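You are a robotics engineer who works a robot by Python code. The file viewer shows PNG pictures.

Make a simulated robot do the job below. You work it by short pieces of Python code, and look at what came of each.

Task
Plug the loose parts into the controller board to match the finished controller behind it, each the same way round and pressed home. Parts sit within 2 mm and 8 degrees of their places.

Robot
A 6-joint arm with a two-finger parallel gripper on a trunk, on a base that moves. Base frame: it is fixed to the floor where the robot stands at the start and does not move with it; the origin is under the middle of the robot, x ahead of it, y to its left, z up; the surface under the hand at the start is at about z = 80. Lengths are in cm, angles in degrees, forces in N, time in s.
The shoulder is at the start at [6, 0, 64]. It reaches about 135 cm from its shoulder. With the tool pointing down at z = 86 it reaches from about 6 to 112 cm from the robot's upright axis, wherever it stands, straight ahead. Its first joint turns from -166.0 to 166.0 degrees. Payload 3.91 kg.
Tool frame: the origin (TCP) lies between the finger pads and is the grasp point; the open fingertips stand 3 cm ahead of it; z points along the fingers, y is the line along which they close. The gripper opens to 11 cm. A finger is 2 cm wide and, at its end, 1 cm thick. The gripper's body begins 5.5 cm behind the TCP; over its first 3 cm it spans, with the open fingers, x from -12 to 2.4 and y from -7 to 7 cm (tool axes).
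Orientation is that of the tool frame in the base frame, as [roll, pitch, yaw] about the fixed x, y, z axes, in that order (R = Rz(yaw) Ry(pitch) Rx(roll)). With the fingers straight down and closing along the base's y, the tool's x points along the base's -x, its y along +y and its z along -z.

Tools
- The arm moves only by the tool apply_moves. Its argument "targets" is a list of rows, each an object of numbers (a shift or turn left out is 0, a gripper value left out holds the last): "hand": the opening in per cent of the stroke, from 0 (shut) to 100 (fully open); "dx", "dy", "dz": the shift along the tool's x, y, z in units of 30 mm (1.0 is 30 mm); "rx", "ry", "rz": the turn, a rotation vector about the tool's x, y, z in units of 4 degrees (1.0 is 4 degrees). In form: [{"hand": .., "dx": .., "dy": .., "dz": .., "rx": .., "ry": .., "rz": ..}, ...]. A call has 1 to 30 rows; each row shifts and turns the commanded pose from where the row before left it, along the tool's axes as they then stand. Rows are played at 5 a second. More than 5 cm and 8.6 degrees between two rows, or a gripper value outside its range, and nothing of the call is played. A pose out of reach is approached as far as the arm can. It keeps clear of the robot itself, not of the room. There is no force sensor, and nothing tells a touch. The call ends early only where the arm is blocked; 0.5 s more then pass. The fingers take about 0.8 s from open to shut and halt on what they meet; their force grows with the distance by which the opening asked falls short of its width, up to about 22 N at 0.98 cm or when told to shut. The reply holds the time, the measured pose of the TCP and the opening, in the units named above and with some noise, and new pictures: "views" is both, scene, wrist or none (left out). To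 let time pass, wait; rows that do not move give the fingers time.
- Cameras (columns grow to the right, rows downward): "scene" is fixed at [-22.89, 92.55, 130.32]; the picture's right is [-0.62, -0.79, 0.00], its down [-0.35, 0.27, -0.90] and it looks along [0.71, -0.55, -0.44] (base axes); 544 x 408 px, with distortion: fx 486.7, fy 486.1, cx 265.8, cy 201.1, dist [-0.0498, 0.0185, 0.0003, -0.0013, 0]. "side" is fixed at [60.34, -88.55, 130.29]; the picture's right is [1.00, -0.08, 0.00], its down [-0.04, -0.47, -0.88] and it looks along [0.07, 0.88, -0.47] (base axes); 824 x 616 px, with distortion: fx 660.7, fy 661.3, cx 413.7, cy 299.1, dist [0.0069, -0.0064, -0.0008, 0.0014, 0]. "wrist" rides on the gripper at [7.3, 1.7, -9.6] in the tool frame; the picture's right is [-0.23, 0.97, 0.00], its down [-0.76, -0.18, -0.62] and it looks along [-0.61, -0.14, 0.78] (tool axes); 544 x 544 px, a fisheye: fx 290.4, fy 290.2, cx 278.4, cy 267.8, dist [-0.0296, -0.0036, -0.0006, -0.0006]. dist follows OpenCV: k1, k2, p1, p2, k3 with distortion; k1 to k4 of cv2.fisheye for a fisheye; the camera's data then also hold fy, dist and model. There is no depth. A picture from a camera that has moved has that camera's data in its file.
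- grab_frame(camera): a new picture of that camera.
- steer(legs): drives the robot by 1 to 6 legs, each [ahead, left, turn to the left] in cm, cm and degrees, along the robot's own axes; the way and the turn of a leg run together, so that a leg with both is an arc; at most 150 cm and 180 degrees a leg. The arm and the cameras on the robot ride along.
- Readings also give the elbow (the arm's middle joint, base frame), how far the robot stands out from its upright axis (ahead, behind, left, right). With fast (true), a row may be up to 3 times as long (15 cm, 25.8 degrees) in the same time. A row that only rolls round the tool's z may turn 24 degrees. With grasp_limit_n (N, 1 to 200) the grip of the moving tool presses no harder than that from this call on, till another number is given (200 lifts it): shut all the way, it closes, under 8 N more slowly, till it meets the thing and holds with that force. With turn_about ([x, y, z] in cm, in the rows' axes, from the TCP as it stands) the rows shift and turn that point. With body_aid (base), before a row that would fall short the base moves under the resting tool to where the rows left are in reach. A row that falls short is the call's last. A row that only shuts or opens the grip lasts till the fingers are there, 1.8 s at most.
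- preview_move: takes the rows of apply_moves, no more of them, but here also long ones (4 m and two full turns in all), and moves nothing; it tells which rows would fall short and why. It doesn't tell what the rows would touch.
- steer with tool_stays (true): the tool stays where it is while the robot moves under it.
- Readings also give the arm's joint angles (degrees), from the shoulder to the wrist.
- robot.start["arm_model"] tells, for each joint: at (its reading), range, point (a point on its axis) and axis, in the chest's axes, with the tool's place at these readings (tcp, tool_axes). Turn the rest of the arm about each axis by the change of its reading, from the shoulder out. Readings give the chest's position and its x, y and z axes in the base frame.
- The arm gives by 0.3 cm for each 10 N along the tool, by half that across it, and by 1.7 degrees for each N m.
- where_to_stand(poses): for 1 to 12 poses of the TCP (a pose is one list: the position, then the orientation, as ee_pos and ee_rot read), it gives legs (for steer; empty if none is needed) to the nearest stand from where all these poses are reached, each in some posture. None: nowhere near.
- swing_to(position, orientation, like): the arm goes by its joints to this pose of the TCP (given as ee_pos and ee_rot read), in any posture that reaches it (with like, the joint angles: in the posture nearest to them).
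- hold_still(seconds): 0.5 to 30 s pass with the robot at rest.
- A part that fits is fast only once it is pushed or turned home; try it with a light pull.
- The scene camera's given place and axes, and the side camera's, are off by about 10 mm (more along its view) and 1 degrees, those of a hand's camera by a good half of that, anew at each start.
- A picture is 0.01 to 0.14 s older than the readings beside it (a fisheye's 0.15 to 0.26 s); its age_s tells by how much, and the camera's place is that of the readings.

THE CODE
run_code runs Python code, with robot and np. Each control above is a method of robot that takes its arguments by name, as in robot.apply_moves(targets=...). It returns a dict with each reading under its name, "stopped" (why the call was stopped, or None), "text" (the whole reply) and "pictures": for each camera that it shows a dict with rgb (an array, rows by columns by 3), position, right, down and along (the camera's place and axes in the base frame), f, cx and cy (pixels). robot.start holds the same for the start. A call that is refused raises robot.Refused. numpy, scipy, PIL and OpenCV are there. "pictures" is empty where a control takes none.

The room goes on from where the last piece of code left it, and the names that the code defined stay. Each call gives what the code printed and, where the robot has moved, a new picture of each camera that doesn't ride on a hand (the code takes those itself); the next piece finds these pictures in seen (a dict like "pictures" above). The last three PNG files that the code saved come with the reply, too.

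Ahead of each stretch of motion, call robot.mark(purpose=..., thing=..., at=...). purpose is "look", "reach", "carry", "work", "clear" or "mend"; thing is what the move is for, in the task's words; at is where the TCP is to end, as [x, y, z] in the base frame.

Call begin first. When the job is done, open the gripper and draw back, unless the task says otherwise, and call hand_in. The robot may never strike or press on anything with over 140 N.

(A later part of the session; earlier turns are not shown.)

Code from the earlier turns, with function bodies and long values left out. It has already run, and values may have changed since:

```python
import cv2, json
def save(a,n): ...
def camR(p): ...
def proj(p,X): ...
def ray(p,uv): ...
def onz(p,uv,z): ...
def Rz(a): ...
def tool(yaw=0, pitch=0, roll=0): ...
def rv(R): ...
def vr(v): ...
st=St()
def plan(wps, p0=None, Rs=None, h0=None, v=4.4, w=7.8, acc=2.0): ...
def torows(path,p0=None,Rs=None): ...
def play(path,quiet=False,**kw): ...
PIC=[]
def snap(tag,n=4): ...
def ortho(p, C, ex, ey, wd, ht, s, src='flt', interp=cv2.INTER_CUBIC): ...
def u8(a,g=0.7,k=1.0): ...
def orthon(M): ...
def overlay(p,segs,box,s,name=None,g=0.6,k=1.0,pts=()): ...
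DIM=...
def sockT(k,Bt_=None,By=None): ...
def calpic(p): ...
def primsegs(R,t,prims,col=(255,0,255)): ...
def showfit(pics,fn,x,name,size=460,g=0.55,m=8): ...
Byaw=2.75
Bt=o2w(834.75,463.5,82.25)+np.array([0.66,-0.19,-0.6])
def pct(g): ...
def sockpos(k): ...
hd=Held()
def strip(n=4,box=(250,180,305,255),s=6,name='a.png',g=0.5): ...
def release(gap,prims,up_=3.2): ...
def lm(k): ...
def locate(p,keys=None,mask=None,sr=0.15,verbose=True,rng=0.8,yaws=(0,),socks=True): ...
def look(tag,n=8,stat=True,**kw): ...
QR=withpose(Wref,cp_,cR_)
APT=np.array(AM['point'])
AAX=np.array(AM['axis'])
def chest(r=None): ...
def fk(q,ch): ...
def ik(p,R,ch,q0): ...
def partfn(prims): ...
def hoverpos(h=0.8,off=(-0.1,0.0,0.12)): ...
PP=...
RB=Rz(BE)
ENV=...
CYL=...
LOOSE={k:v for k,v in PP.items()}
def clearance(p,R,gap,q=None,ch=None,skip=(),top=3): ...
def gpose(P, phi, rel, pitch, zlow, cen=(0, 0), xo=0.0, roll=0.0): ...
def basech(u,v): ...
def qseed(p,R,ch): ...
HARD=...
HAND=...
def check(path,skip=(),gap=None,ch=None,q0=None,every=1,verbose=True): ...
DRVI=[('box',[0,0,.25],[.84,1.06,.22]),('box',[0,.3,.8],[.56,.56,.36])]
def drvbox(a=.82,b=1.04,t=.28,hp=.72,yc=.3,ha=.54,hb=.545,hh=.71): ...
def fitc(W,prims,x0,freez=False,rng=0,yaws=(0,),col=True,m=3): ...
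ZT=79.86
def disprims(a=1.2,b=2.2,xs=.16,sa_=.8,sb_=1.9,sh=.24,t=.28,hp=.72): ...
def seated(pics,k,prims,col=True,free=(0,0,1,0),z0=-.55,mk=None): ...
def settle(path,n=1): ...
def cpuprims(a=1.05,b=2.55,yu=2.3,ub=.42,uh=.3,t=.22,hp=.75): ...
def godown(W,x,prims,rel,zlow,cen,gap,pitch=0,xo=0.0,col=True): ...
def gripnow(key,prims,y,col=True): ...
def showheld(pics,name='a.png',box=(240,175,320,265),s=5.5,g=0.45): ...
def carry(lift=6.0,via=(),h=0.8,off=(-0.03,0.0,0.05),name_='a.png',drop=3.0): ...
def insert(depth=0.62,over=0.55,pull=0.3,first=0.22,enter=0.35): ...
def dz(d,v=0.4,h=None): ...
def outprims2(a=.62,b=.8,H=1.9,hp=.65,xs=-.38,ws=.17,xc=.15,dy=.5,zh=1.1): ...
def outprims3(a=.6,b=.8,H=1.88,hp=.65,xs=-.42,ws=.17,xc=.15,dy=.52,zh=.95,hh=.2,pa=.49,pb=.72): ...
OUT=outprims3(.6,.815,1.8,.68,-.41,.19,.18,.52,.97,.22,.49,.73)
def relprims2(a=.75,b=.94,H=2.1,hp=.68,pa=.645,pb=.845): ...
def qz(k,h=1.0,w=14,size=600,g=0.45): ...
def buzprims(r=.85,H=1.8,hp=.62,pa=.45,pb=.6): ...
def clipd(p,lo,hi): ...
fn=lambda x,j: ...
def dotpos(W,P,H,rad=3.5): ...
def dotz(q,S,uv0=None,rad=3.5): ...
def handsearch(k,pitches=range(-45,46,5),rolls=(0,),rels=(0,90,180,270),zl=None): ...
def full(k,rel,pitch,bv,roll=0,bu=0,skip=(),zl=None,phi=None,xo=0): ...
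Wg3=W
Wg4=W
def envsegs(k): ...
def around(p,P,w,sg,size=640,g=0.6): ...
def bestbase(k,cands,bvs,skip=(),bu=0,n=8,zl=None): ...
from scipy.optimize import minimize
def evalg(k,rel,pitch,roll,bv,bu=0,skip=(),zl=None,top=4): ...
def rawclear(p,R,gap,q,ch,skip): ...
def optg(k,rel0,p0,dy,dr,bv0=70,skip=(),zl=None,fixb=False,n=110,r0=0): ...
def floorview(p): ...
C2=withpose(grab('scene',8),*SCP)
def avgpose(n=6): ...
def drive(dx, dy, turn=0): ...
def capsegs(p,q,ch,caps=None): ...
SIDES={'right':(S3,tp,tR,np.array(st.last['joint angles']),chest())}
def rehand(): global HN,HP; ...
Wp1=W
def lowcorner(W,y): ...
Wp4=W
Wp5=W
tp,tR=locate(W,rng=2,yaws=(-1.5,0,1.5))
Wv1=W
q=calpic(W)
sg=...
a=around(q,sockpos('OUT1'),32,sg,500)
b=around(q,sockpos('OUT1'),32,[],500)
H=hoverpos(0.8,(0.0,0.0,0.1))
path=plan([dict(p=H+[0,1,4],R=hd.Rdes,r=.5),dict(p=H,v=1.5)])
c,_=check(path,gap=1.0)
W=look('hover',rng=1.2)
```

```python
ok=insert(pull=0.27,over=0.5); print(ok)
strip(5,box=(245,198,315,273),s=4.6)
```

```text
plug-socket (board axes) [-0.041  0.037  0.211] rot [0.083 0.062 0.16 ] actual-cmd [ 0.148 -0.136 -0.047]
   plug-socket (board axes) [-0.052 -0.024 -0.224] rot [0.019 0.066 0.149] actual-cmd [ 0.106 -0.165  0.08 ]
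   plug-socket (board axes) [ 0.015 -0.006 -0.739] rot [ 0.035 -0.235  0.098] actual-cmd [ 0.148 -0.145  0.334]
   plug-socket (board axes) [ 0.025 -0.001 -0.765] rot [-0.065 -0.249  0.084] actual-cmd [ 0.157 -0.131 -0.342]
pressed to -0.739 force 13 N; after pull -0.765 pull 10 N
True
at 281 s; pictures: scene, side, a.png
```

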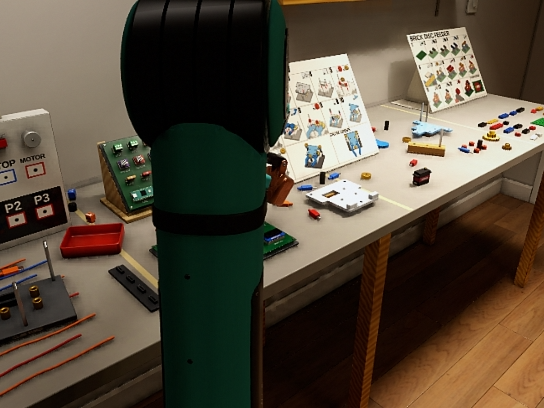

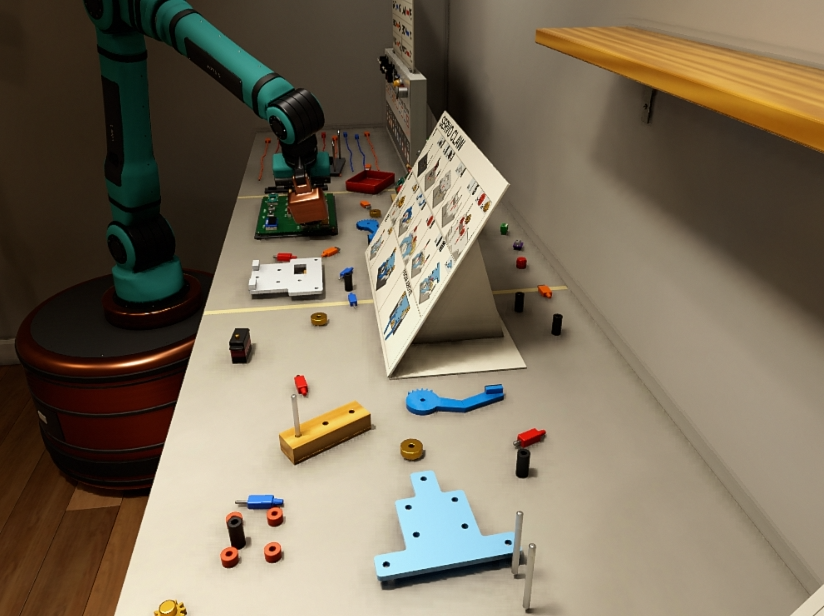

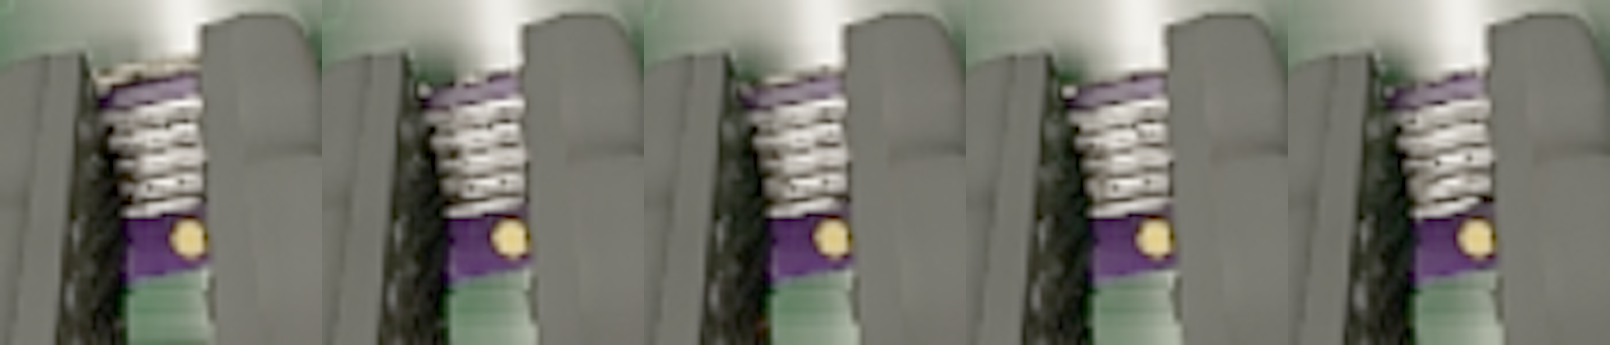

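```python
ims=[]
for k,w in (('near',150),('right',85),('purpleB',55)):
    S,tp,tR,q,ch=SIDES[k]; P=tp+tR@[-8,0,-8]; uv=proj(S,P)[0]; print(k,uv)
    box=(int(uv[0])-w,int(uv[1])-w,int(uv[0])+w,int(uv[1])+w)
    if box[3]>616: box=(box[0],616-2*w,box[2],616)
    ims.append(cv2.resize(overlay(S,primsegs(tR,tp,HAND),box,640/2/w,g=0.5),(640,640)))
save(np.hstack(ims),'a.png')
```

```text
near [250.714 693.018]
right [278.045 320.719]
purpleB [604.481 324.221]
at 281 s; pictures: a.png
```

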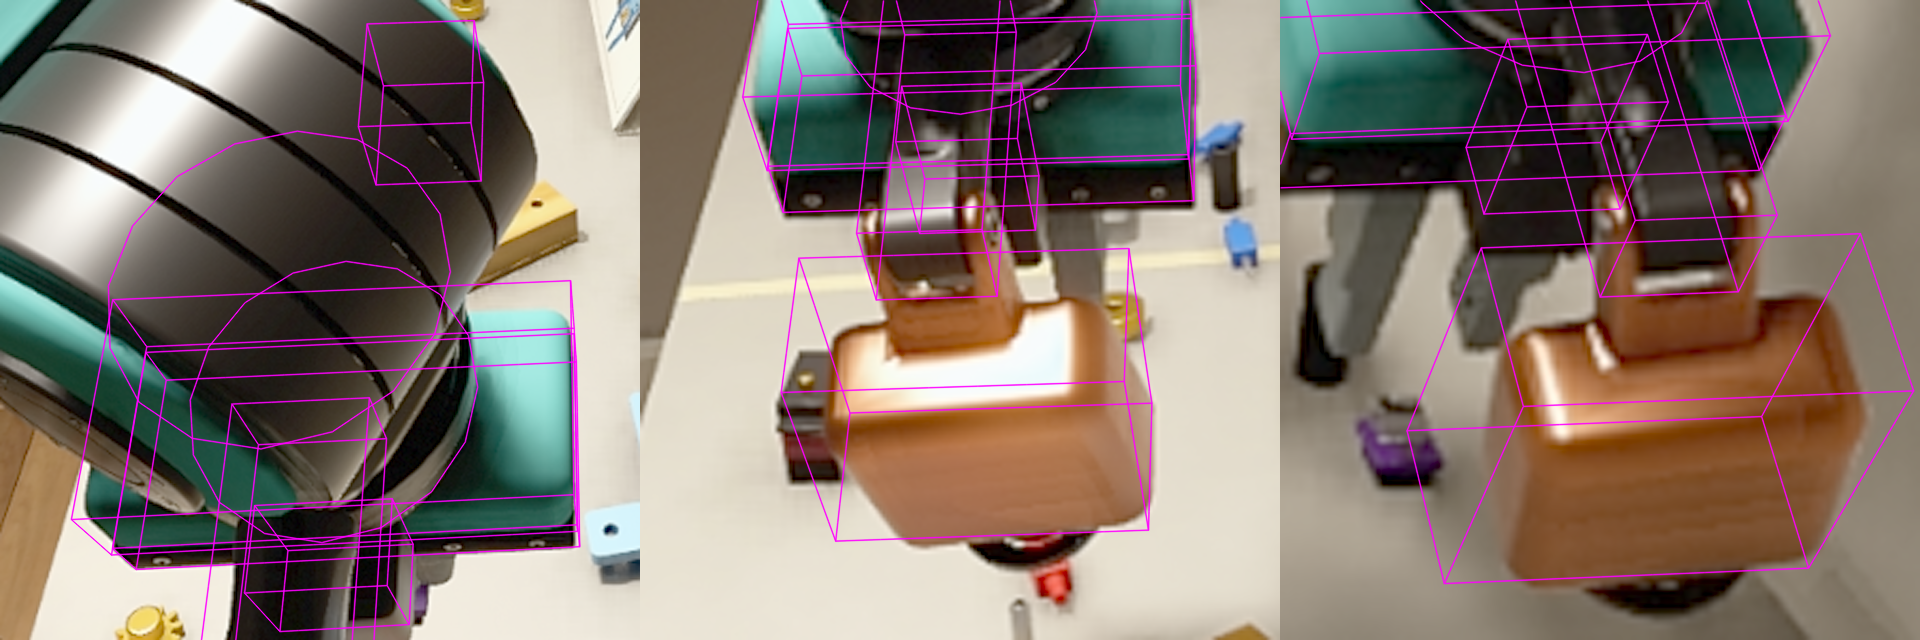

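```python
HAND[3]=('box',[-10.0,0.75,-7.3],[1.9,3.5,3.1]); HAND[4]=('box',[-6.4,0,-12.2],[5.0,1.45,1.8]); rehand()
ims=[]
for i in (1,3,0):
    q=calpic(PIC[i]); sg=envsegs('stand')+envsegs('standbase')+envsegs('panel')+envsegs('sign')+envsegs('panelknobs')
    ims.append(overlay(q,[s for s in sg],(0,0,544,544),1.6,g=0.5))
q=calpic(Wv1); ims.append(overlay(q,sg,(0,0,544,544),1.6,g=0.5))
save(np.vstack([np.hstack(ims[:2]),np.hstack(ims[2:])]),'a.png')
```

```text
at 281 s; pictures: a.png
```

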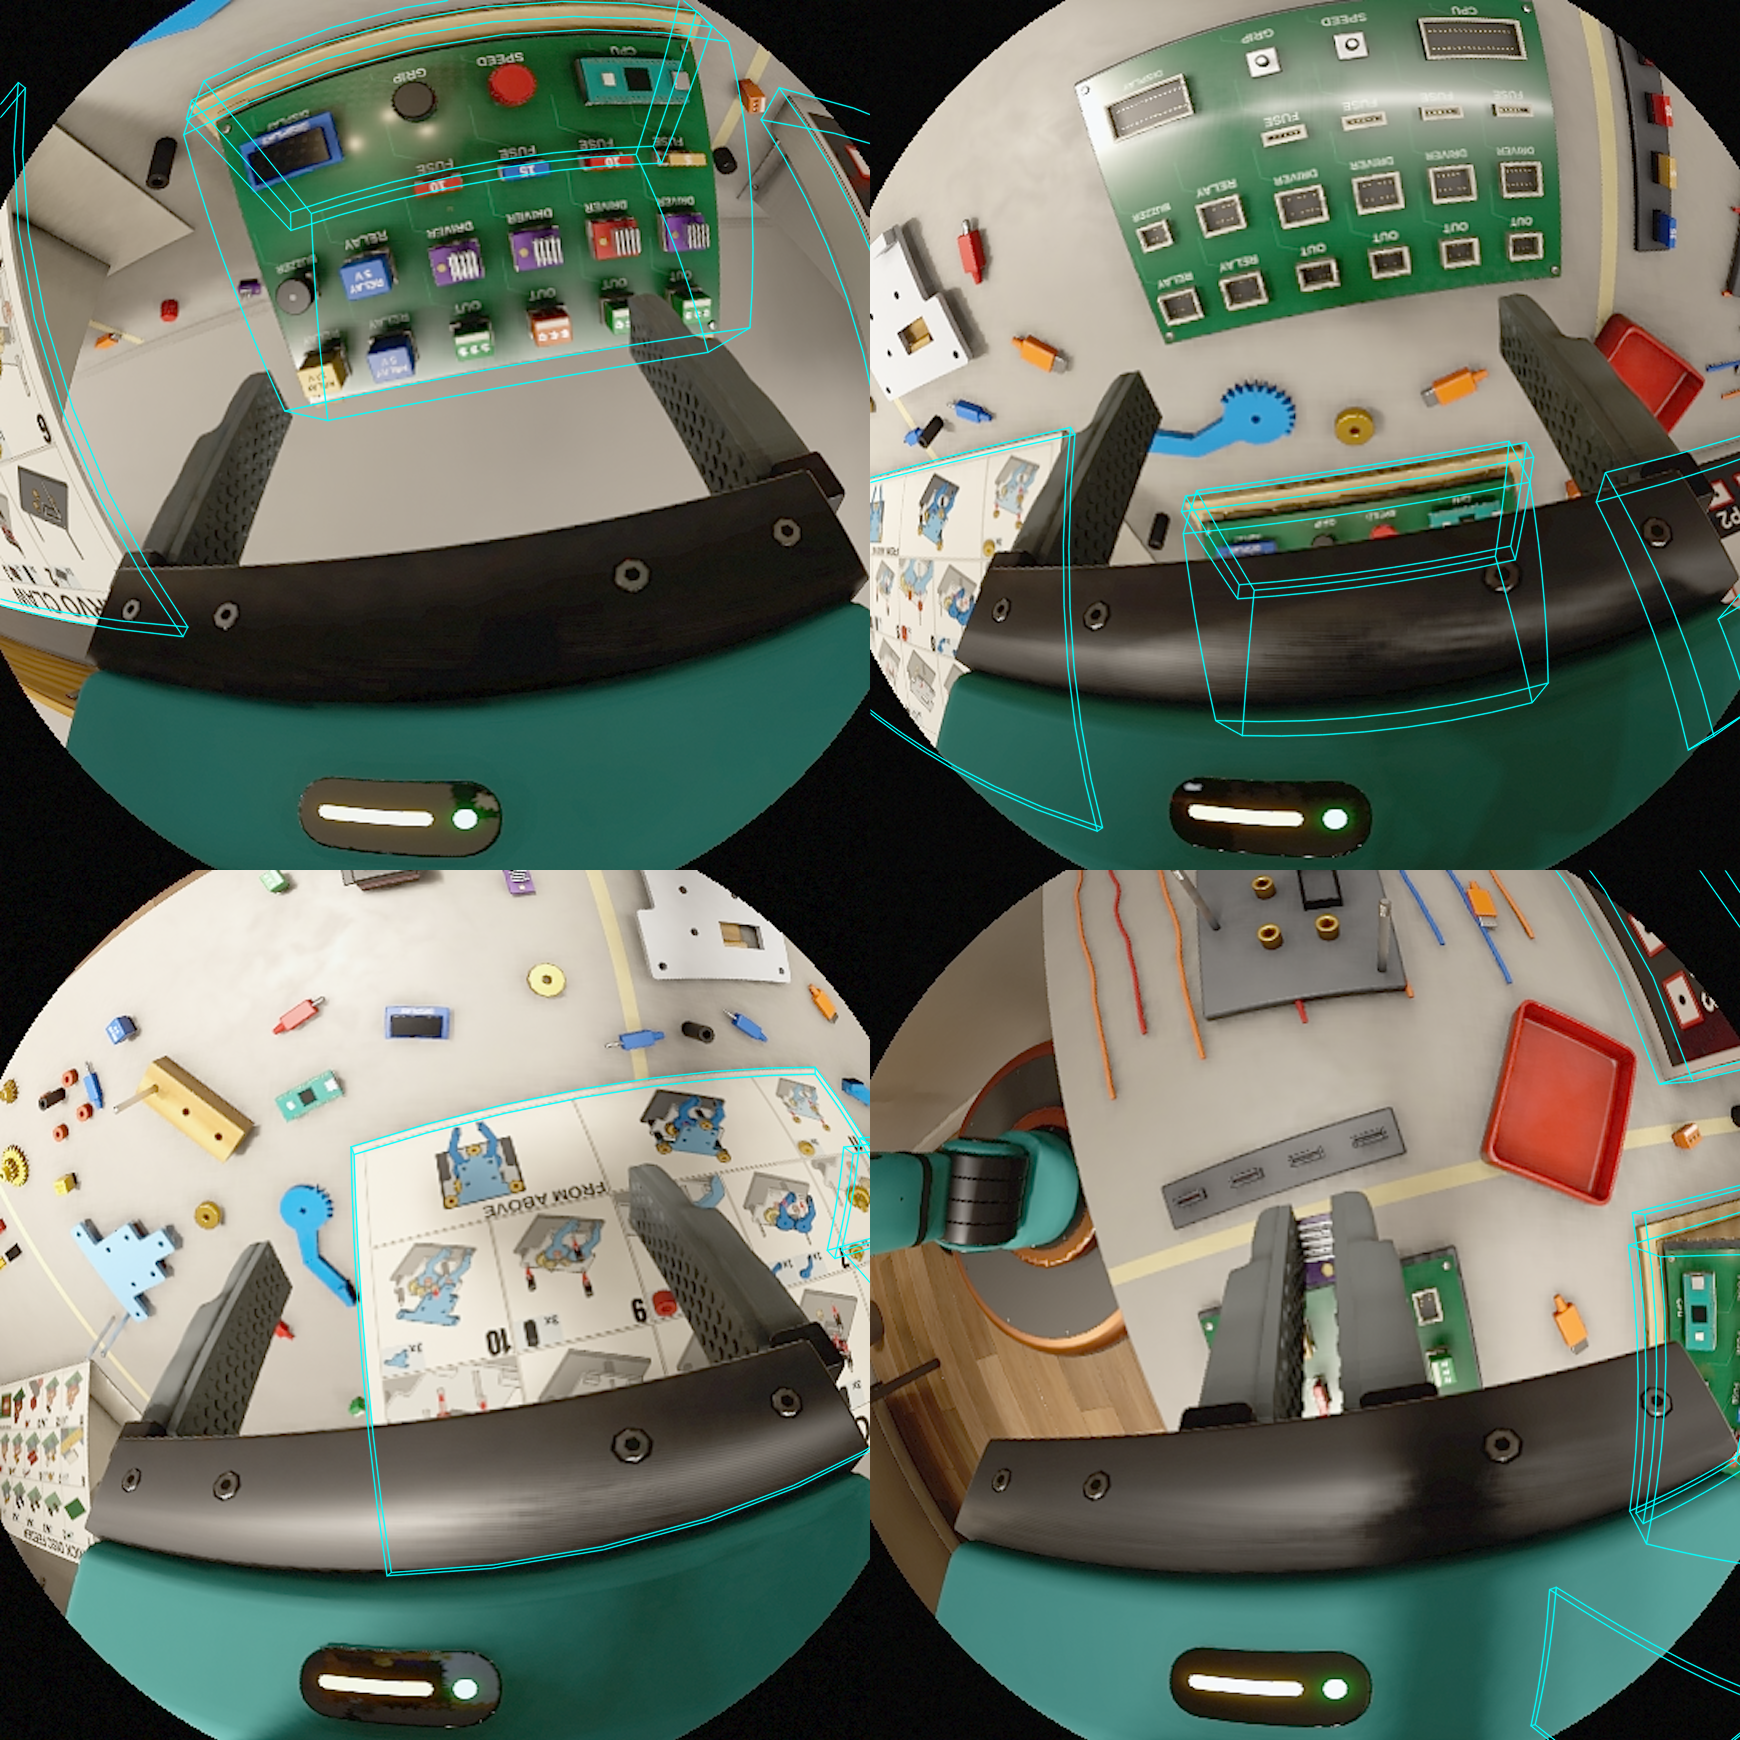

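```python
qq=calpic(PIC[2]); print(QR['tag'])
# transform from the working board's frame to the reference's, from the two camera poses
Rr=orthon(camR(qq))@orthon(camR(QR)).T; tr=qq['position']-Rr@QR['position']
toref=lambda X:(np.atleast_2d(X)@Rr.T+tr)
Rb=Rz(Byaw)
q3=calpic(PIC[3]); 
for uv in [(1075-870,83),(1170-870,345),(1560-870,279)]:
    P=np.ravel(onz(q3,np.array(uv)/1.6,Bt[2]-.6)); print('corner',Rb.T@(P-Bt))
cs=np.array([[a,b,c] for a in(-7.9,8.0) for b in(-11.6,11.6) for c in(-.6,-1.85)])
print(toref(cs@Rb.T+Bt)@RB)
for k,h in (('OUT1',1.2),('REL2',1.45),('REL1',1.45),('DRV1',1.1),('BUZ1',1.1)):
    print(k,toref(sockpos(k)+Rb@[.75,0,h])@RB)
```

```text
ref2
corner [ -8.221 -11.488  -0.6  ]
corner [  8.145 -11.276  -0.6  ]
corner [ 8.188 11.53  -0.6  ]
[[71.162 32.767 82.433]
 [72.12  32.768 81.63 ]
 [71.153 55.967 82.446]
 [72.111 55.968 81.643]
 [81.379 32.764 94.616]
 [82.337 32.765 93.813]
 [81.369 55.964 94.63 ]
 [82.327 55.965 93.826]]
OUT1 [[79.112 53.389 94.736]]
REL2 [[78.913 34.744 94.868]]
REL1 [[78.917 38.352 94.877]]
DRV1 [[76.804 53.397 91.828]]
BUZ1 [[76.478 34.745 91.42 ]]
at 281 s; pictures: none, as the robot has not moved
```

```python
ENV['stand']=([(70.8,80),(83.0,80),(83.0,93.6),(81.5,94.8),(70.9,82.5)],32.6,56.1)
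ENV['refparts']=([(71.5,83),(80.8,94),(78.9,95.05),(70.3,85.2)],33.7,54.6)
sg=envsegs('stand')+envsegs('standbase')+envsegs('panel')+envsegs('panelknobs')
a=overlay(C2,sg,(0,90,200,270),4.8,g=0.55); b=overlay(C2,[],(0,90,200,270),4.8,g=0.55); save(np.hstack([a,b]),'a.png')
```

```text
at 281 s; pictures: a.png
```

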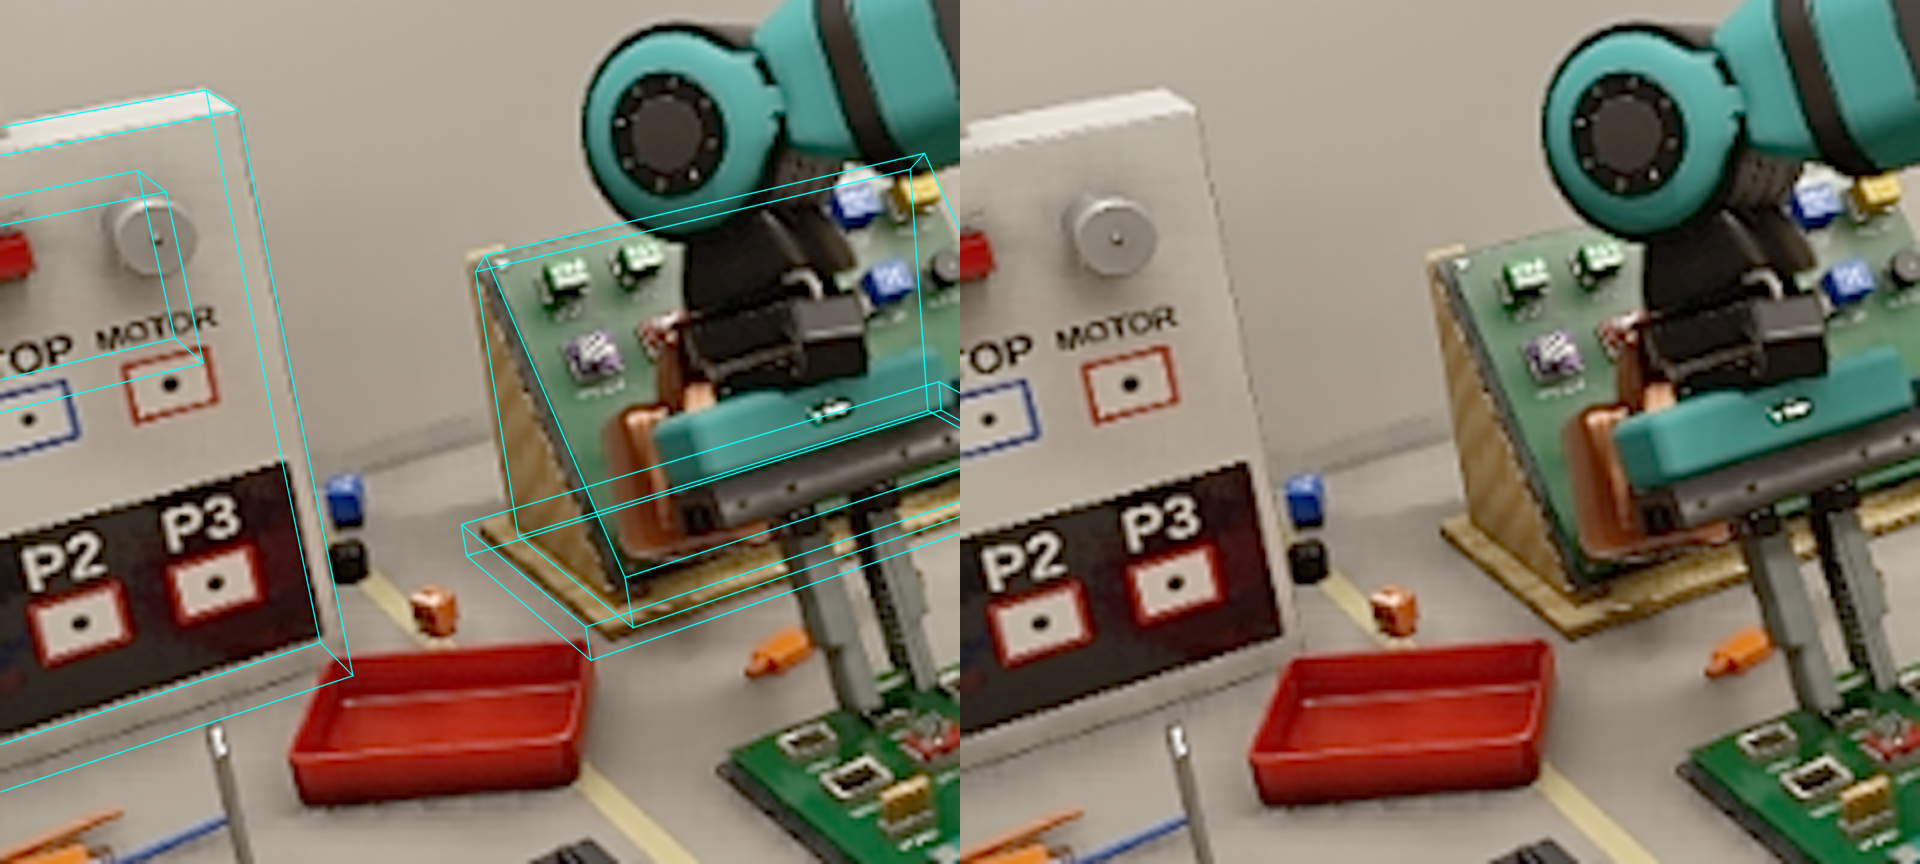

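```python
ENV['stand']=([(70.8,80),(83.8,80),(83.8,94.6),(81.5,94.8),(70.9,82.5)],32.6,56.15)
ENV['standbase']=([(71.2,79),(84.6,79),(84.6,80.7),(71.2,80.7)],31.0,57.7)
for u in (74.5,75.5):
    for uv in ((155,237),(195,237),(155,275),(155,197)):
        o=C2['position']; d=np.ravel(ray(C2,np.array(uv)/4.8+[0,90])); d=d[-3:]; t=(u-(o@RB)[0])/(d@RB)[0]; print(u,(o+t*d)@RB)
# the red tray, from the wrist picture
q=calpic(Wv1); s=900/544
TR=[np.ravel(onz(q,np.array(uv)/s,82.4)) for uv in ((678,133),(795,190),(765,348),(630,302))]; print(np.array(TR), np.array(TR)@RB)
xo_,rms,_=fitc(Wv1,OUT,[72.95,66.55,ZT,-68],rng=0.9,yaws=(-10,0,10)); print('orange',xo_,rms)
save(showfit([q],partfn(OUT),xo_,None,size=400,m=8),'a.png')
```

```text
74.5 [ 74.5    71.433 100.936]
74.5 [ 74.5    69.986 100.6  ]
74.5 [74.5   71.735 99.458]
74.5 [ 74.5    71.12  102.476]
75.5 [ 75.5    71.194 100.62 ]
75.5 [ 75.5    69.731 100.281]
75.5 [75.5   71.499 99.125]
75.5 [ 75.5    70.877 102.176]
[[61.966 76.142 82.4  ]
 [69.314 72.21  82.4  ]
 [64.171 62.817 82.4  ]
 [56.187 66.622 82.4  ]] [[65.739 72.909 82.4  ]
 [72.878 68.61  82.4  ]
 [67.267 59.49  82.4  ]
 [59.485 63.694 82.4  ]]
orange [ 73.225  66.617  79.86  -67.961] 9.989742075043006
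at 281 s; pictures: a.png
```

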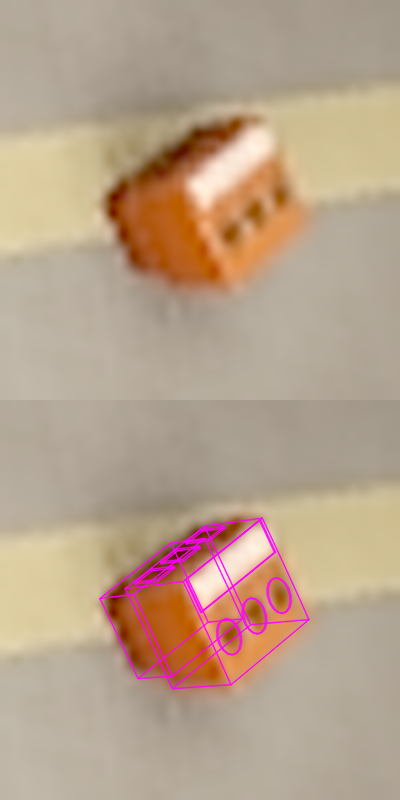

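```python
ENV['panelknobs']=([(74.0,98.5),(77,98.5),(77,103),(74.0,103)],69.5,130)
TC=np.mean(TR,0); CYL['tray']=(TC[0],TC[1],5.0,82.6)
for i,c in enumerate(TR):
    d=(TC-c)[:2]; d/=np.linalg.norm(d); CYL['tray%d'%i]=(c[0]+2.3*d[0],c[1]+2.3*d[1],2.5,82.6)
HARD['orange']=(xo_[:2].copy(),xo_[3],0.85,(0,0),2.6); LOOSE['orange']=PP['orange']=tuple(xo_[:2])
def armcaps(q,ch):
    _,_,Ts=fk(q,ch); T=lambda j,v:Ts[j][0]@v+Ts[j][1]
    wc_=APT[5]; return dict(upper=(T(1,APT[1]),T(1,APT[3]),7.0),fore0=(T(3,APT[4]-AAX[4]*12),T(4,wc_-AAX[4]*26),5.8),fore=(T(4,wc_-AAX[4]*26),T(4,wc_-AAX[4]*6),4.9),wrist=(T(4,wc_-AAX[5]*2),T(4,wc_+AAX[5]*2),4.7))
CH=chest(); _basech=basech
def basech(u,v): return CH if v is None else _basech(u,v)
def optg(k,rel0,p0,dy,dr,bv0=None,skip=(),zl=None,n=100,r0=0,wt=0.003,pr=(-48,48)):
    P,ph,zlow,cen,gap=HARD[k]; qs=[None]; ch=basech(0,bv0)
    def un(z): return rel0+np.clip(z[0],-dy,dy),np.clip(z[1],*pr),np.clip(z[2],-dr,dr)
    def f(z):
        rel,pitch,roll=un(z); G,R=gpose(P,ph,rel,pitch,zl or zlow,cen,0,roll)
        q,e=ik(G,R,ch,qseed(G,R,ch) if qs[0] is None else qs[0]); qs[0]=q
        d=rawclear(G,R,gap,q,ch,(k,)+tuple(skip)); return 0.25*np.log(np.exp(-d/0.25).sum())+e+wt*(abs(z[0])+abs(z[2]))
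    z0=np.array([0,p0,r0],float); S=np.vstack([z0]+[z0+np.eye(3)[i]*s for i,s in enumerate([max(dy*.6,.1),8,max(dr*.6,.1)])])
    r=minimize(f,z0,method='Nelder-Mead',options=dict(initial_simplex=S,maxfev=n)); a=un(r.x); c,q,pen=evalg(k,*a,bv0,skip=skip,zl=zl)
    print(k,'rel %.0f yaw %.0f pitch %.0f roll %.0f'%(a[0],(ph-a[0]+180)%360-180,a[1],a[2]),c,np.round(q),'PEN' if pen>.1 else ''); return a
for dy,dr in ((0,0),(5,5),(12,12)):
    print(dy,dr)
    optg('greenC',270,-10,dy,dr,n=60); optg('purpleC',270,0,dy,dr,n=60,skip=('greenC',)); optg('purpleC',0,-15,dy,dr,n=60,skip=('greenC',)); optg('orange',90,-15,dy,dr,n=60); optg('orange',270,15,dy,dr,n=60)
```

```text
0 0
greenC rel 270 yaw -113 pitch -15 roll 0 [(1.1, 'camera', 'wall'), (1.3, 'body', 'stand'), (1.4, 'fore', 'sign'), (3.1, 'brown', 'redknob')] [30. 43.  0. 52. 15. 87. 81.] 
purpleC rel 270 yaw -113 pitch -5 roll 0 [(-0.6, 'camera', 'wall'), (-0.3, 'fore', 'sign'), (0.1, 'upper', 'table'), (1.0, 'upper', 'board')] [31. 50.  0. 38.  5. 92. 81.] 
purpleC rel 0 yaw 157 pitch -15 roll 0 [(0.4, 'fore', 'sign'), (0.6, 'camera', 'wall'), (0.7, 'brown', 'stand'), (1.9, 'brown', 'refparts')] [ 31.  40.   0.  57.   2.  68. 171.] 
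orange rel 90 yaw -158 pitch -19 roll 0 [(0.9, 'rail', 'stand'), (1.3, 'rail', 'refparts'), (1.5, 'finger', 'panel'), (1.7, 'finger', 'tray1')] [ 14.  10.   0. 104.  14.  51. 136.] 
orange rel 270 yaw 22 pitch 24 roll 0 [(-1.3, 'brown', 'panel'), (0.9, 'rail', 'stand'), (1.2, 'rail', 'refparts'), (1.3, 'brown', 'panelgus')] [ 15.   9.   0. 107.  20.  47. -48.] 
5 5
greenC rel 266 yaw -109 pitch -14 roll -0 [(1.3, 'rail', 'wall'), (1.4, 'rail', 'stand'), (1.7, 'fore', 'sign'), (3.2, 'brown', 'redknob')] [30. 43.  0. 51. 14. 88. 78.] 
purpleC rel 265 yaw -108 pitch 0 roll -5 [(0.5, 'rail', 'wall'), (0.9, 'fore', 'sign'), (2.3, 'upper', 'table'), (3.9, 'upper', 'board')] [30. 46.  0. 46.  1. 83. 77.] 
purpleC rel -5 yaw 162 pitch -20 roll -3 [(0.9, 'brown', 'stand'), (1.0, 'fore', 'sign'), (1.3, 'camera', 'wall'), (2.0, 'brown', 'refparts')] [ 31.  38.   0.  62.   1.  60. 167.] 
orange rel 87 yaw -155 pitch -16 roll -4 [(1.4, 'rail', 'stand'), (1.5, 'finger', 'panel'), (1.6, 'finger', 'tray1'), (1.9, 'rail', 'refparts')] [ 12.  10.   0. 104.   8.  50. 138.] 
orange rel 275 yaw 17 pitch 48 roll -5 [(0.0, 'brown', 'panel'), (0.3, 'rail', 'refparts'), (0.9, 'camera', 'tray3'), (1.3, 'finger', 'tray1')] [ 20.   6.   0. 117.  62.  36. -85.] 
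12 12
greenC rel 266 yaw -109 pitch -14 roll -0 [(1.3, 'rail', 'wall'), (1.4, 'body', 'stand'), (1.7, 'fore', 'sign'), (3.2, 'brown', 'redknob')] [30. 43.  0. 52. 14. 88. 78.] 
purpleC rel 258 yaw -101 pitch 7 roll -12 [(1.5, 'rail', 'wall'), (2.0, 'fore', 'sign'), (4.0, 'body', 'stand'), (4.9, 'upper', 'table')] [30. 41.  0. 56. -3. 70. 71.] 
purpleC rel -12 yaw 169 pitch -22 roll -8 [(1.3, 'camera', 'wall'), (1.4, 'wrist', 'sign'), (1.5, 'brown', 'stand'), (2.7, 'brown', 'refparts')] [ 30.  36.   0.  65.  -0.  56. 162.] 
orange rel 87 yaw -155 pitch -17 roll -4 [(1.4, 'rail', 'stand'), (1.5, 'finger', 'panel'), (1.6, 'finger', 'tray1'), (1.9, 'rail', 'refparts')] [ 12.  10.   0. 104.   9.  50. 138.] 
orange rel 282 yaw 10 pitch 14 roll -5 [(0.4, 'brown', 'panel'), (0.4, 'rail', 'stand'), (1.5, 'rail', 'refparts'), (2.2, 'finger', 'tray1')] [ 13.  12.   0. 102.  12.  56. -30.]
at 281 s; pictures: none, as the robot has not moved
```

```python
for dr in (0,5):
    optg('redknob',260,-27,25,dr,n=70,skip=('greenC','purpleC'),zl=.45,wt=0.001)
    optg('redknob',80,27,25,dr,n=70,skip=('greenC','purpleC'),zl=.45,wt=0.001)
for bv in (None,60):
  print('base',bv)
  for dr in (0,5):
    for rel,p0 in ((180,0),(0,0)): optg('blackknob',rel,p0,30,dr,bv,n=50,skip=('orange','blueB'),zl=0.45,wt=0.001)
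  for dy,dr in ((0,0),(12,8)):
    for rel,p0 in ((0,5),(180,-5)): optg('blueB',rel,p0,dy,dr,bv,n=50,skip=('orange',))
```

```text
redknob rel 261 yaw 99 pitch -26 roll 0 [(1.7, 'brown', 'stand'), (1.9, 'fore', 'sign'), (2.1, 'rail', 'wall'), (2.3, 'brown', 'table')] [  30.   44.    0.   53.  -21.   68. -125.] 
redknob rel 79 yaw -79 pitch 30 roll 0 [(2.3, 'brown', 'wall'), (2.8, 'fore', 'stand'), (2.9, 'fore', 'refparts'), (3.0, 'fore', 'sign')] [ 29.  42.   0.  57. -25.  63.  57.] 
redknob rel 271 yaw 89 pitch -25 roll 3 [(1.9, 'rail', 'wall'), (2.2, 'brown', 'table'), (2.2, 'fore', 'sign'), (2.3, 'brown', 'stand')] [  30.   45.    0.   51.  -22.   70. -115.] 
redknob rel 87 yaw -87 pitch 30 roll -5 [(2.7, 'rail', 'wall'), (2.8, 'fore', 'sign'), (2.8, 'fore', 'stand'), (2.9, 'fore', 'refparts')] [ 30.  42.   0.  58. -25.  61.  64.] 
base None
blackknob rel 210 yaw 150 pitch 25 roll 0 [(-1.8, 'brown', 'panel'), (-1.0, 'wrist', 'wall'), (1.1, 'brown', 'panelgus'), (1.2, 'rail', 'stand')] [  10.   32.    0.   73.    8.   99. -161.] 
blackknob rel 29 yaw -29 pitch -11 roll 0 [(-1.5, 'brown', 'wall'), (-1.5, 'camera', 'panel'), (0.9, 'camera', 'panelgus'), (1.3, 'body', 'stand')] [ 9. 26.  0. 80.  3. 83. 18.] 
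blackknob rel 160 yaw -160 pitch -6 roll 5 [(-0.5, 'rail', 'panel'), (-0.3, 'brown', 'stand'), (0.6, 'brown', 'refparts'), (2.0, 'rail', 'panelgus')] [ 10.  21.   0.  88.   8.  68. 146.] 
blackknob rel -28 yaw 28 pitch 7 roll -5 [(-0.2, 'rail', 'panel'), (-0.1, 'body', 'stand'), (1.4, 'brown', 'wall'), (2.0, 'brown', 'panelgus')] [ 11.  22.   0.  88.   9.  69. -43.] 
blueB rel 0 yaw 76 pitch 6 roll 0 [(0.2, 'camera', 'stand'), (0.6, 'fore', 'panel'), (1.0, 'brown', 'wall'), (1.3, 'brown', 'panelgus')] [ 10.  28.   0.  77.   6.  75. -89.] 
blueB rel 180 yaw -104 pitch -5 roll 0 [(-0.1, 'brown', 'stand'), (0.3, 'fore', 'panel'), (1.1, 'rail', 'wall'), (2.6, 'finger', 'blackknob')] [10. 28.  0. 77.  5. 75. 92.] 
blueB rel -6 yaw 82 pitch 12 roll -1 [(1.2, 'body', 'stand'), (1.2, 'rail', 'wall'), (1.3, 'brown', 'panelgus'), (2.2, 'fore', 'panel')] [ 12.  29.   0.  75.  12.  78. -97.] 
blueB rel 170 yaw -94 pitch -9 roll -2 [(1.5, 'body', 'stand'), (1.5, 'fore', 'panel'), (1.6, 'rail', 'wall'), (2.4, 'finger', 'blackknob')] [11. 28.  0. 77. 10. 74. 79.] 
base 60
blackknob rel 183 yaw 177 pitch 15 roll 0 [(-0.5, 'fore', 'panel'), (-0.0, 'camera', 'wall'), (1.5, 'rail', 'panelgus'), (2.2, 'rail', 'stand')] [  -2.   27.    0.   80.    2.   88. -172.] 
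blackknob rel 7 yaw -7 pitch -5 roll 0 [(-1.1, 'fore', 'panel'), (-0.8, 'brown', 'wall'), (1.3, 'rail', 'panelgus'), (2.1, 'rail', 'stand')] [-2. 23.  0. 86.  1. 76. 12.] 
blackknob rel 180 yaw 180 pitch 3 roll 5 [(0.5, 'fore', 'panel'), (1.0, 'body', 'stand'), (2.1, 'rail', 'panelgus'), (2.6, 'finger', 'panelfoot')] [  -1.   22.    0.   87.    5.   74. -177.] PEN
blackknob rel -14 yaw 14 pitch -1 roll -5 [(0.1, 'brown', 'wall'), (0.3, 'fore', 'panel'), (0.7, 'body', 'stand'), (1.8, 'rail', 'panelgus')] [ -1.  21.   0.  88.   5.  72. -12.] 
blueB rel 0 yaw 76 pitch 1 roll 0 [(0.6, 'camera', 'stand'), (0.8, 'brown', 'wall'), (0.9, 'brown', 'panelgus'), (1.3, 'fore', 'panel')] [ -1.  26.   0.  80.   1.  73. -72.] 
blueB rel 180 yaw -104 pitch 1 roll 0 [(0.3, 'brown', 'stand'), (0.8, 'body', 'wall'), (0.8, 'fore', 'panel'), (2.5, 'finger', 'blackknob')] [ -1.  26.   0.  80.  -1.  74. 108.] 
blueB rel -6 yaw 82 pitch 12 roll -1 [(1.1, 'rail', 'wall'), (1.3, 'brown', 'panelgus'), (1.3, 'camera', 'stand'), (2.5, 'finger', 'blackknob')] [  2.  26.   0.  81.  12.  73. -85.] 
blueB rel 168 yaw -92 pitch -5 roll -2 [(1.6, 'rail', 'wall'), (1.9, 'brown', 'stand'), (2.4, 'finger', 'blackknob'), (2.7, 'fore', 'panel')] [ 0. 25.  0. 82.  5. 70. 93.]
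at 281 s; pictures: none, as the robot has not moved
```

```python
def gp(k,yaw,pitch,zlow=None,xo=0,yo=0,roll=0,P=None,phi=None):
    P0,ph,zl,cen,gap=HARD[k]; P0=P0 if P is None else P; ph=ph if phi is None else phi
    G,R=gpose(np.array(P0),ph,ph-yaw,pitch,zl if zlow is None else zlow,cen,xo,roll); return G+Rz(yaw)@[0,yo,0],R
def clr(G,R,gap,skip=(),top=4,ch=None):
    ch=ch or CH; q,e=ik(G,R,ch,qseed(G,R,ch)); return clearance(G,R,gap,q,ch,skip,top),np.round(q),round(e,2)
Gc,Rc_=gp('greenC',-109,-14,xo=-.15)
print(clr(Gc,Rc_,2.4,('greenC',)))
wps=[dict(p=st.cp+[0,0,3.6],v=2.0),dict(p=[62,53,99],R=tool(-95,-18),r=.6),dict(p=[80,52,101],R=tool(-100,-14),r=.6),dict(p=[88,44,97],R=tool(-105,-14),r=.6,v=3.5),dict(p=Gc+[0,1,8],R=Rc_,h=pct(2.4),v=2.5)]
path=plan(wps); check(path,skip=('greenC',))
print(robot.preview_move(targets=torows(path))['text'])
for h in (8,6,4,2,0): print(h,clr(Gc+[0,0,h],Rc_,2.4,('greenC',)))
```

```text
([(1.3, 'rail', 'wall'), (1.4, 'rail', 'stand'), (1.8, 'fore', 'sign'), (3.2, 'brown', 'redknob')], array([30., 43.,  0., 52., 14., 88., 78.]), np.float64(0.0))
rows 20 clear [(1.2, 17, 'rail', 'wall'), (1.5, 12, 'finger', 'stand'), (2.1, 9, 'finger', 'refparts'), (2.5, 0, 'brown', 'board')] q end [29. 43.  0. 43. 14. 96. 80.] q6 min 85.0 
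every row is in reach
8 ([(1.3, 'rail', 'wall'), (3.1, 'upper', 'table'), (3.2, 'rail', 'stand'), (3.4, 'fore', 'sign')], array([30., 44.,  0., 41., 14., 97., 80.]), np.float64(0.0))
6 ([(1.3, 'rail', 'wall'), (1.7, 'rail', 'stand'), (2.5, 'fore', 'sign'), (3.4, 'upper', 'table')], array([30., 44.,  0., 44., 14., 94., 79.]), np.float64(0.01))
4 ([(1.3, 'rail', 'wall'), (1.4, 'rail', 'stand'), (1.9, 'fore', 'sign'), (3.5, 'upper', 'table')], array([30., 44.,  0., 47., 14., 92., 79.]), np.float64(0.0))
2 ([(1.3, 'rail', 'wall'), (1.4, 'rail', 'stand'), (1.7, 'fore', 'sign'), (3.6, 'upper', 'table')], array([30., 43.,  0., 49., 14., 90., 78.]), np.float64(0.0))
0 ([(1.3, 'rail', 'wall'), (1.4, 'rail', 'stand'), (1.8, 'fore', 'sign'), (3.2, 'brown', 'redknob')], array([30., 43.,  0., 52., 14., 88., 78.]), np.float64(0.0))
at 281 s; pictures: scene, side
```

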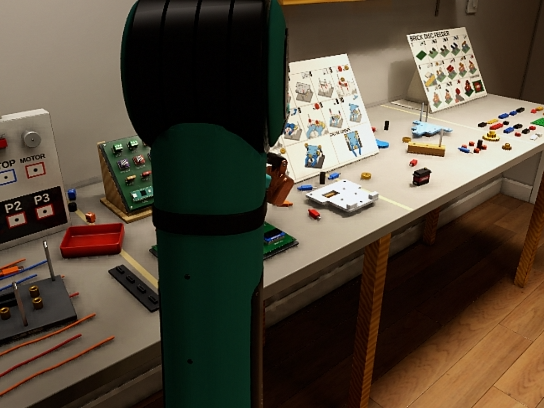

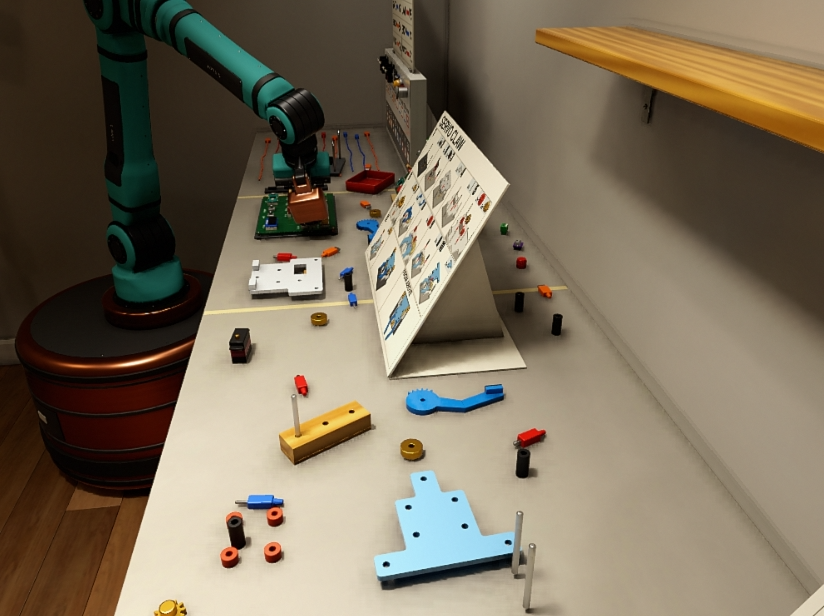

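```python
def mkpath():
    return plan([dict(p=st.cp+[0,0,3.6],v=2.0),dict(p=[61,53,100.5],R=tool(-95,-18),r=.6),dict(p=[82,53.5,102.5],R=tool(-98,-14),r=.5),dict(p=[86.3,45,98.5],R=tool(-103,-14),r=.6,v=3.5),dict(p=Gc+[-0.7,1.5,8.5],R=Rc_,h=pct(2.5),v=2.5)])
c,_=check(mkpath(),skip=('greenC',)); assert c>1.8
release(2.0,DRVI)
robot.mark(purpose='reach',thing='green terminal block',at=Gc.tolist())
play(settle(mkpath())); W=snap('pre',12); Wc1=W
x,rms,_=fitc(W,OUT,[88.8,35.2,ZT,157],rng=1.0,yaws=(-10,0,10)); print(x,rms)
q=calpic(W); sg=envsegs('stand')+envsegs('standbase')+envsegs('sign')+envsegs('panel')+envsegs('gusL')+[(RB@[95.3,v,ZT],RB@[95.3,v+10,ZT],(255,255,0)) for v in range(0,80,10)]
save(np.hstack([showfit([q],partfn(OUT),x,None,size=490,m=12),cv2.resize(overlay(q,sg,(0,0,544,544),1.8,g=0.5),(980,980))]),'a.png')
```

```text
rows 20 clear [(1.9, 19, 'rail', 'wall'), (2.6, 0, 'brown', 'board'), (2.6, 13, 'finger', 'stand'), (3.6, 9, 'finger', 'refparts')] q end [29. 42.  0. 45. 14. 95. 80.] q6 min 85.0 
t 286.5 p [87.94 35.83 92.39] err [ 0.027 -0.326  0.027] rot err [0.252 0.426 0.121] gap 2.49 q [29.5, 42.0, 0.0, 44.5, 13.9, 96.2, 80.0]
[ 88.95   35.843  79.86  157.262] 9.8236232486642
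at 287 s; pictures: scene, side, a.png
```

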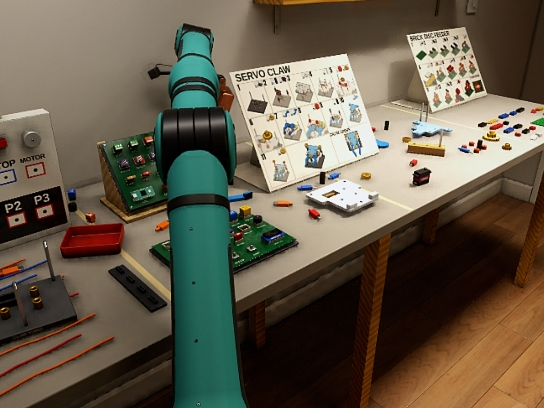

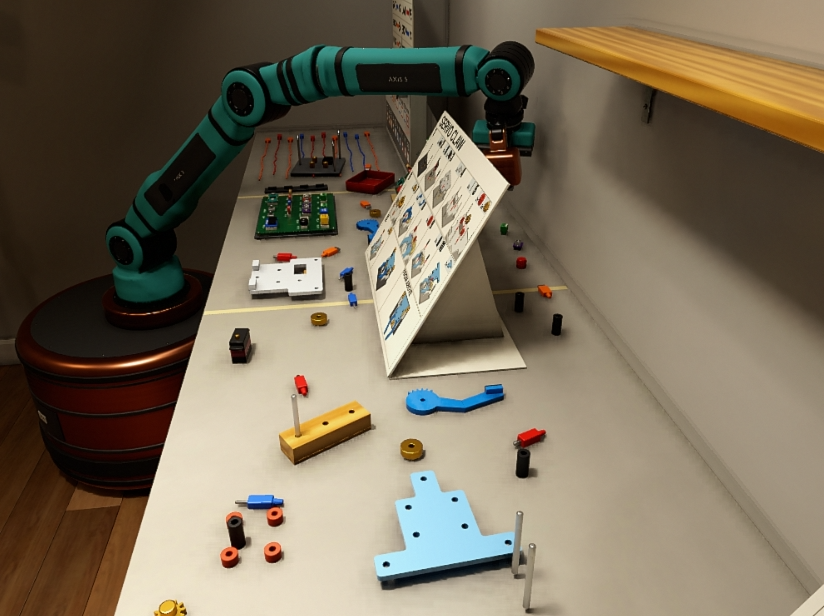

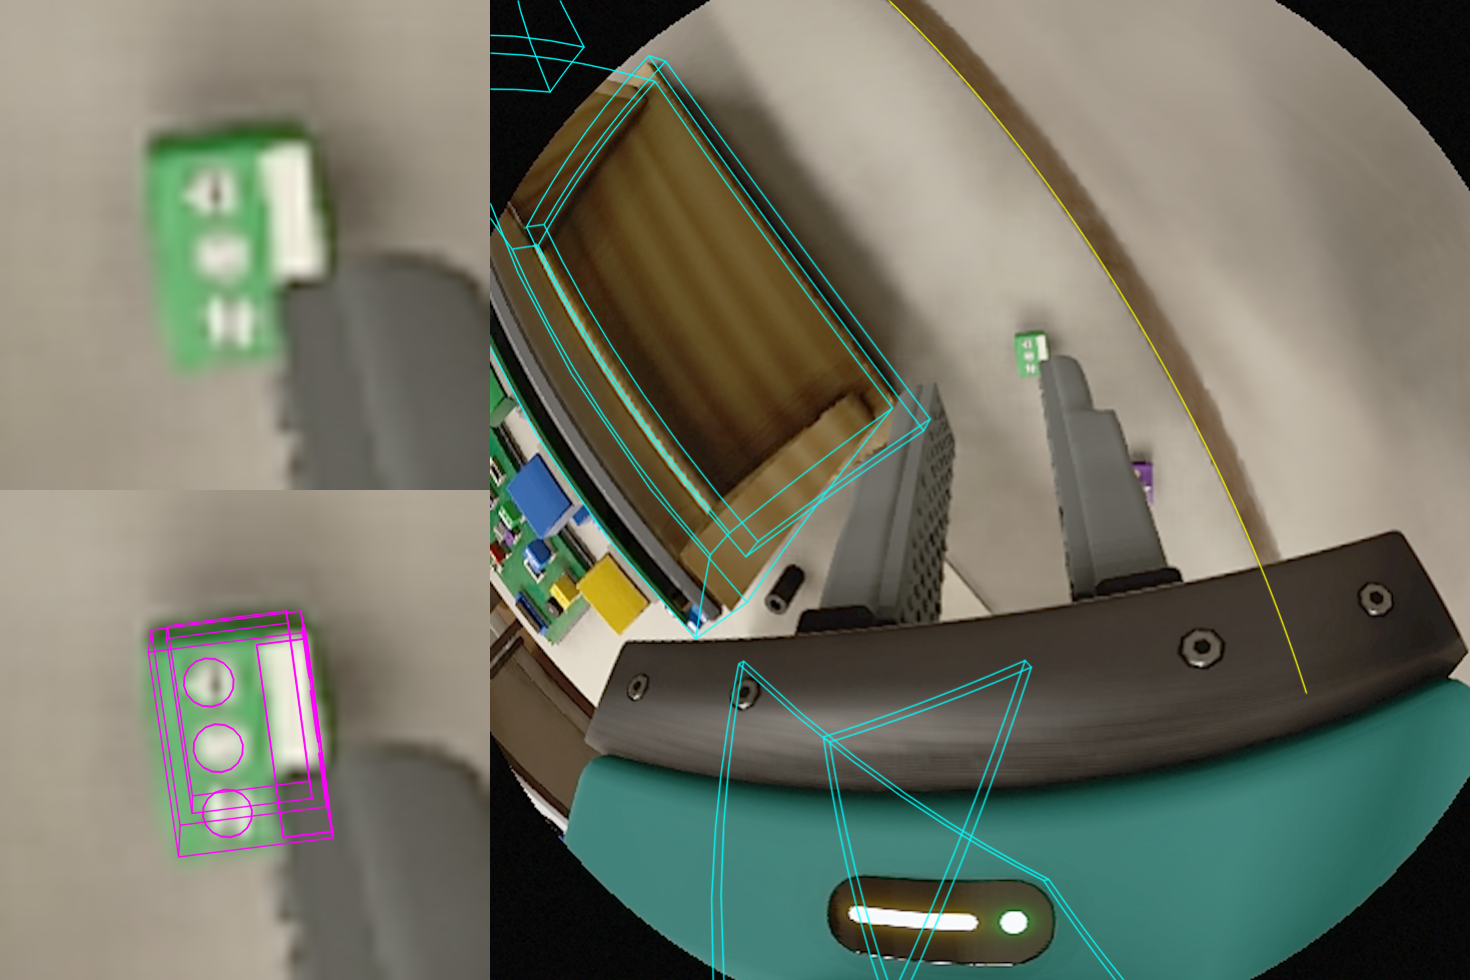

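```python
def prof(W,v0):
    q=calpic(W); c=q['position']@RB; us=np.arange(94.5,98.5,.05)
    I=np.mean([ortho(q,RB@[96.475,v,ZT],RB[:,0],RB[:,1],4,1,20).mean((0,2)) for v in v0],0); return c,us,I
import matplotlib
```

```text
Traceback (most recent call last):
  File "code158", line 4, in <module>
    import matplotlib
ModuleNotFoundError: No module named 'matplotlib'
at 287 s; pictures: none, as the robot has not moved
```

```python
def prof(W,v0):
    q=calpic(W); c=q['position']@RB; us=np.arange(94.5,98.5,.1)+.05
    I=np.mean([ortho(q,RB@[96.5,v,ZT],RB[:,0],RB[:,1],4,1,10).mean((0,2)) for v in v0],0); return c,us,I
for W_,v0 in ((Wg3,(-32,-30,-28)),(Wg4,(-32,-30,-28)),(Wp1,(-12,-10,-8)),(Wp4,(-12,-10,-8)),(Wc1,(33,35,37))):
    c,us,I=prof(W_,v0); print(np.round(c,1)); print(' '.join('%.1f:%d'%(u,i) for u,i in zip(us[4:34],I[4:34])))
```

```text
[ 92.3 -30.1  97.4]
94.9:55 95.0:55 95.1:54 95.2:55 95.3:41 95.4:23 95.5:36 95.6:35 95.7:36 95.8:38 95.9:39 96.0:41 96.1:43 96.2:49 96.3:54 96.4:60 96.5:66 96.6:72 96.7:75 96.8:80 96.9:81 97.0:82 97.1:82 97.2:83 97.3:83 97.4:83 97.5:83 97.6:83 97.7:83 97.8:84
[ 92.8 -29.6  94.8]
94.9:54 95.0:54 95.1:54 95.2:51 95.3:33 95.4:32 95.5:36 95.6:36 95.7:37 95.8:38 95.9:37 96.0:39 96.1:44 96.2:50 96.3:57 96.4:63 96.5:69 96.6:73 96.7:78 96.8:81 96.9:82 97.0:82 97.1:83 97.2:83 97.3:84 97.4:84 97.5:84 97.6:85 97.7:87 97.8:88
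[ 90.1 -12.4  97.5]
94.9:100 95.0:99 95.1:74 95.2:41 95.3:32 95.4:35 95.5:38 95.6:41 95.7:45 95.8:52 95.9:71 96.0:89 96.1:95 96.2:97 96.3:101 96.4:105 96.5:106 96.6:109 96.7:113 96.8:113 96.9:113 97.0:114 97.1:114 97.2:114 97.3:114 97.4:114 97.5:114 97.6:114 97.7:114 97.8:114
[ 90.  -12.4  95.2]
94.9:105 95.0:103 95.1:101 95.2:75 95.3:44 95.4:37 95.5:41 95.6:46 95.7:52 95.8:67 95.9:84 96.0:96 96.1:100 96.2:102 96.3:104 96.4:108 96.5:109 96.6:112 96.7:114 96.8:115 96.9:115 97.0:115 97.1:115 97.2:115 97.3:115 97.4:114 97.5:114 97.6:114 97.7:114 97.8:113
[ 92.7  34.9 102.7]
94.9:100 95.0:100 95.1:83 95.2:43 95.3:23 95.4:25 95.5:25 95.6:26 95.7:26 95.8:26 95.9:26 96.0:26 96.1:29 96.2:32 96.3:37 96.4:48 96.5:67 96.6:84 96.7:92 96.8:94 96.9:96 97.0:97 97.1:96 97.2:96 97.3:95 97.4:94 97.5:93 97.6:93 97.7:92 97.8:91
at 287 s; pictures: none, as the robot has not moved
```

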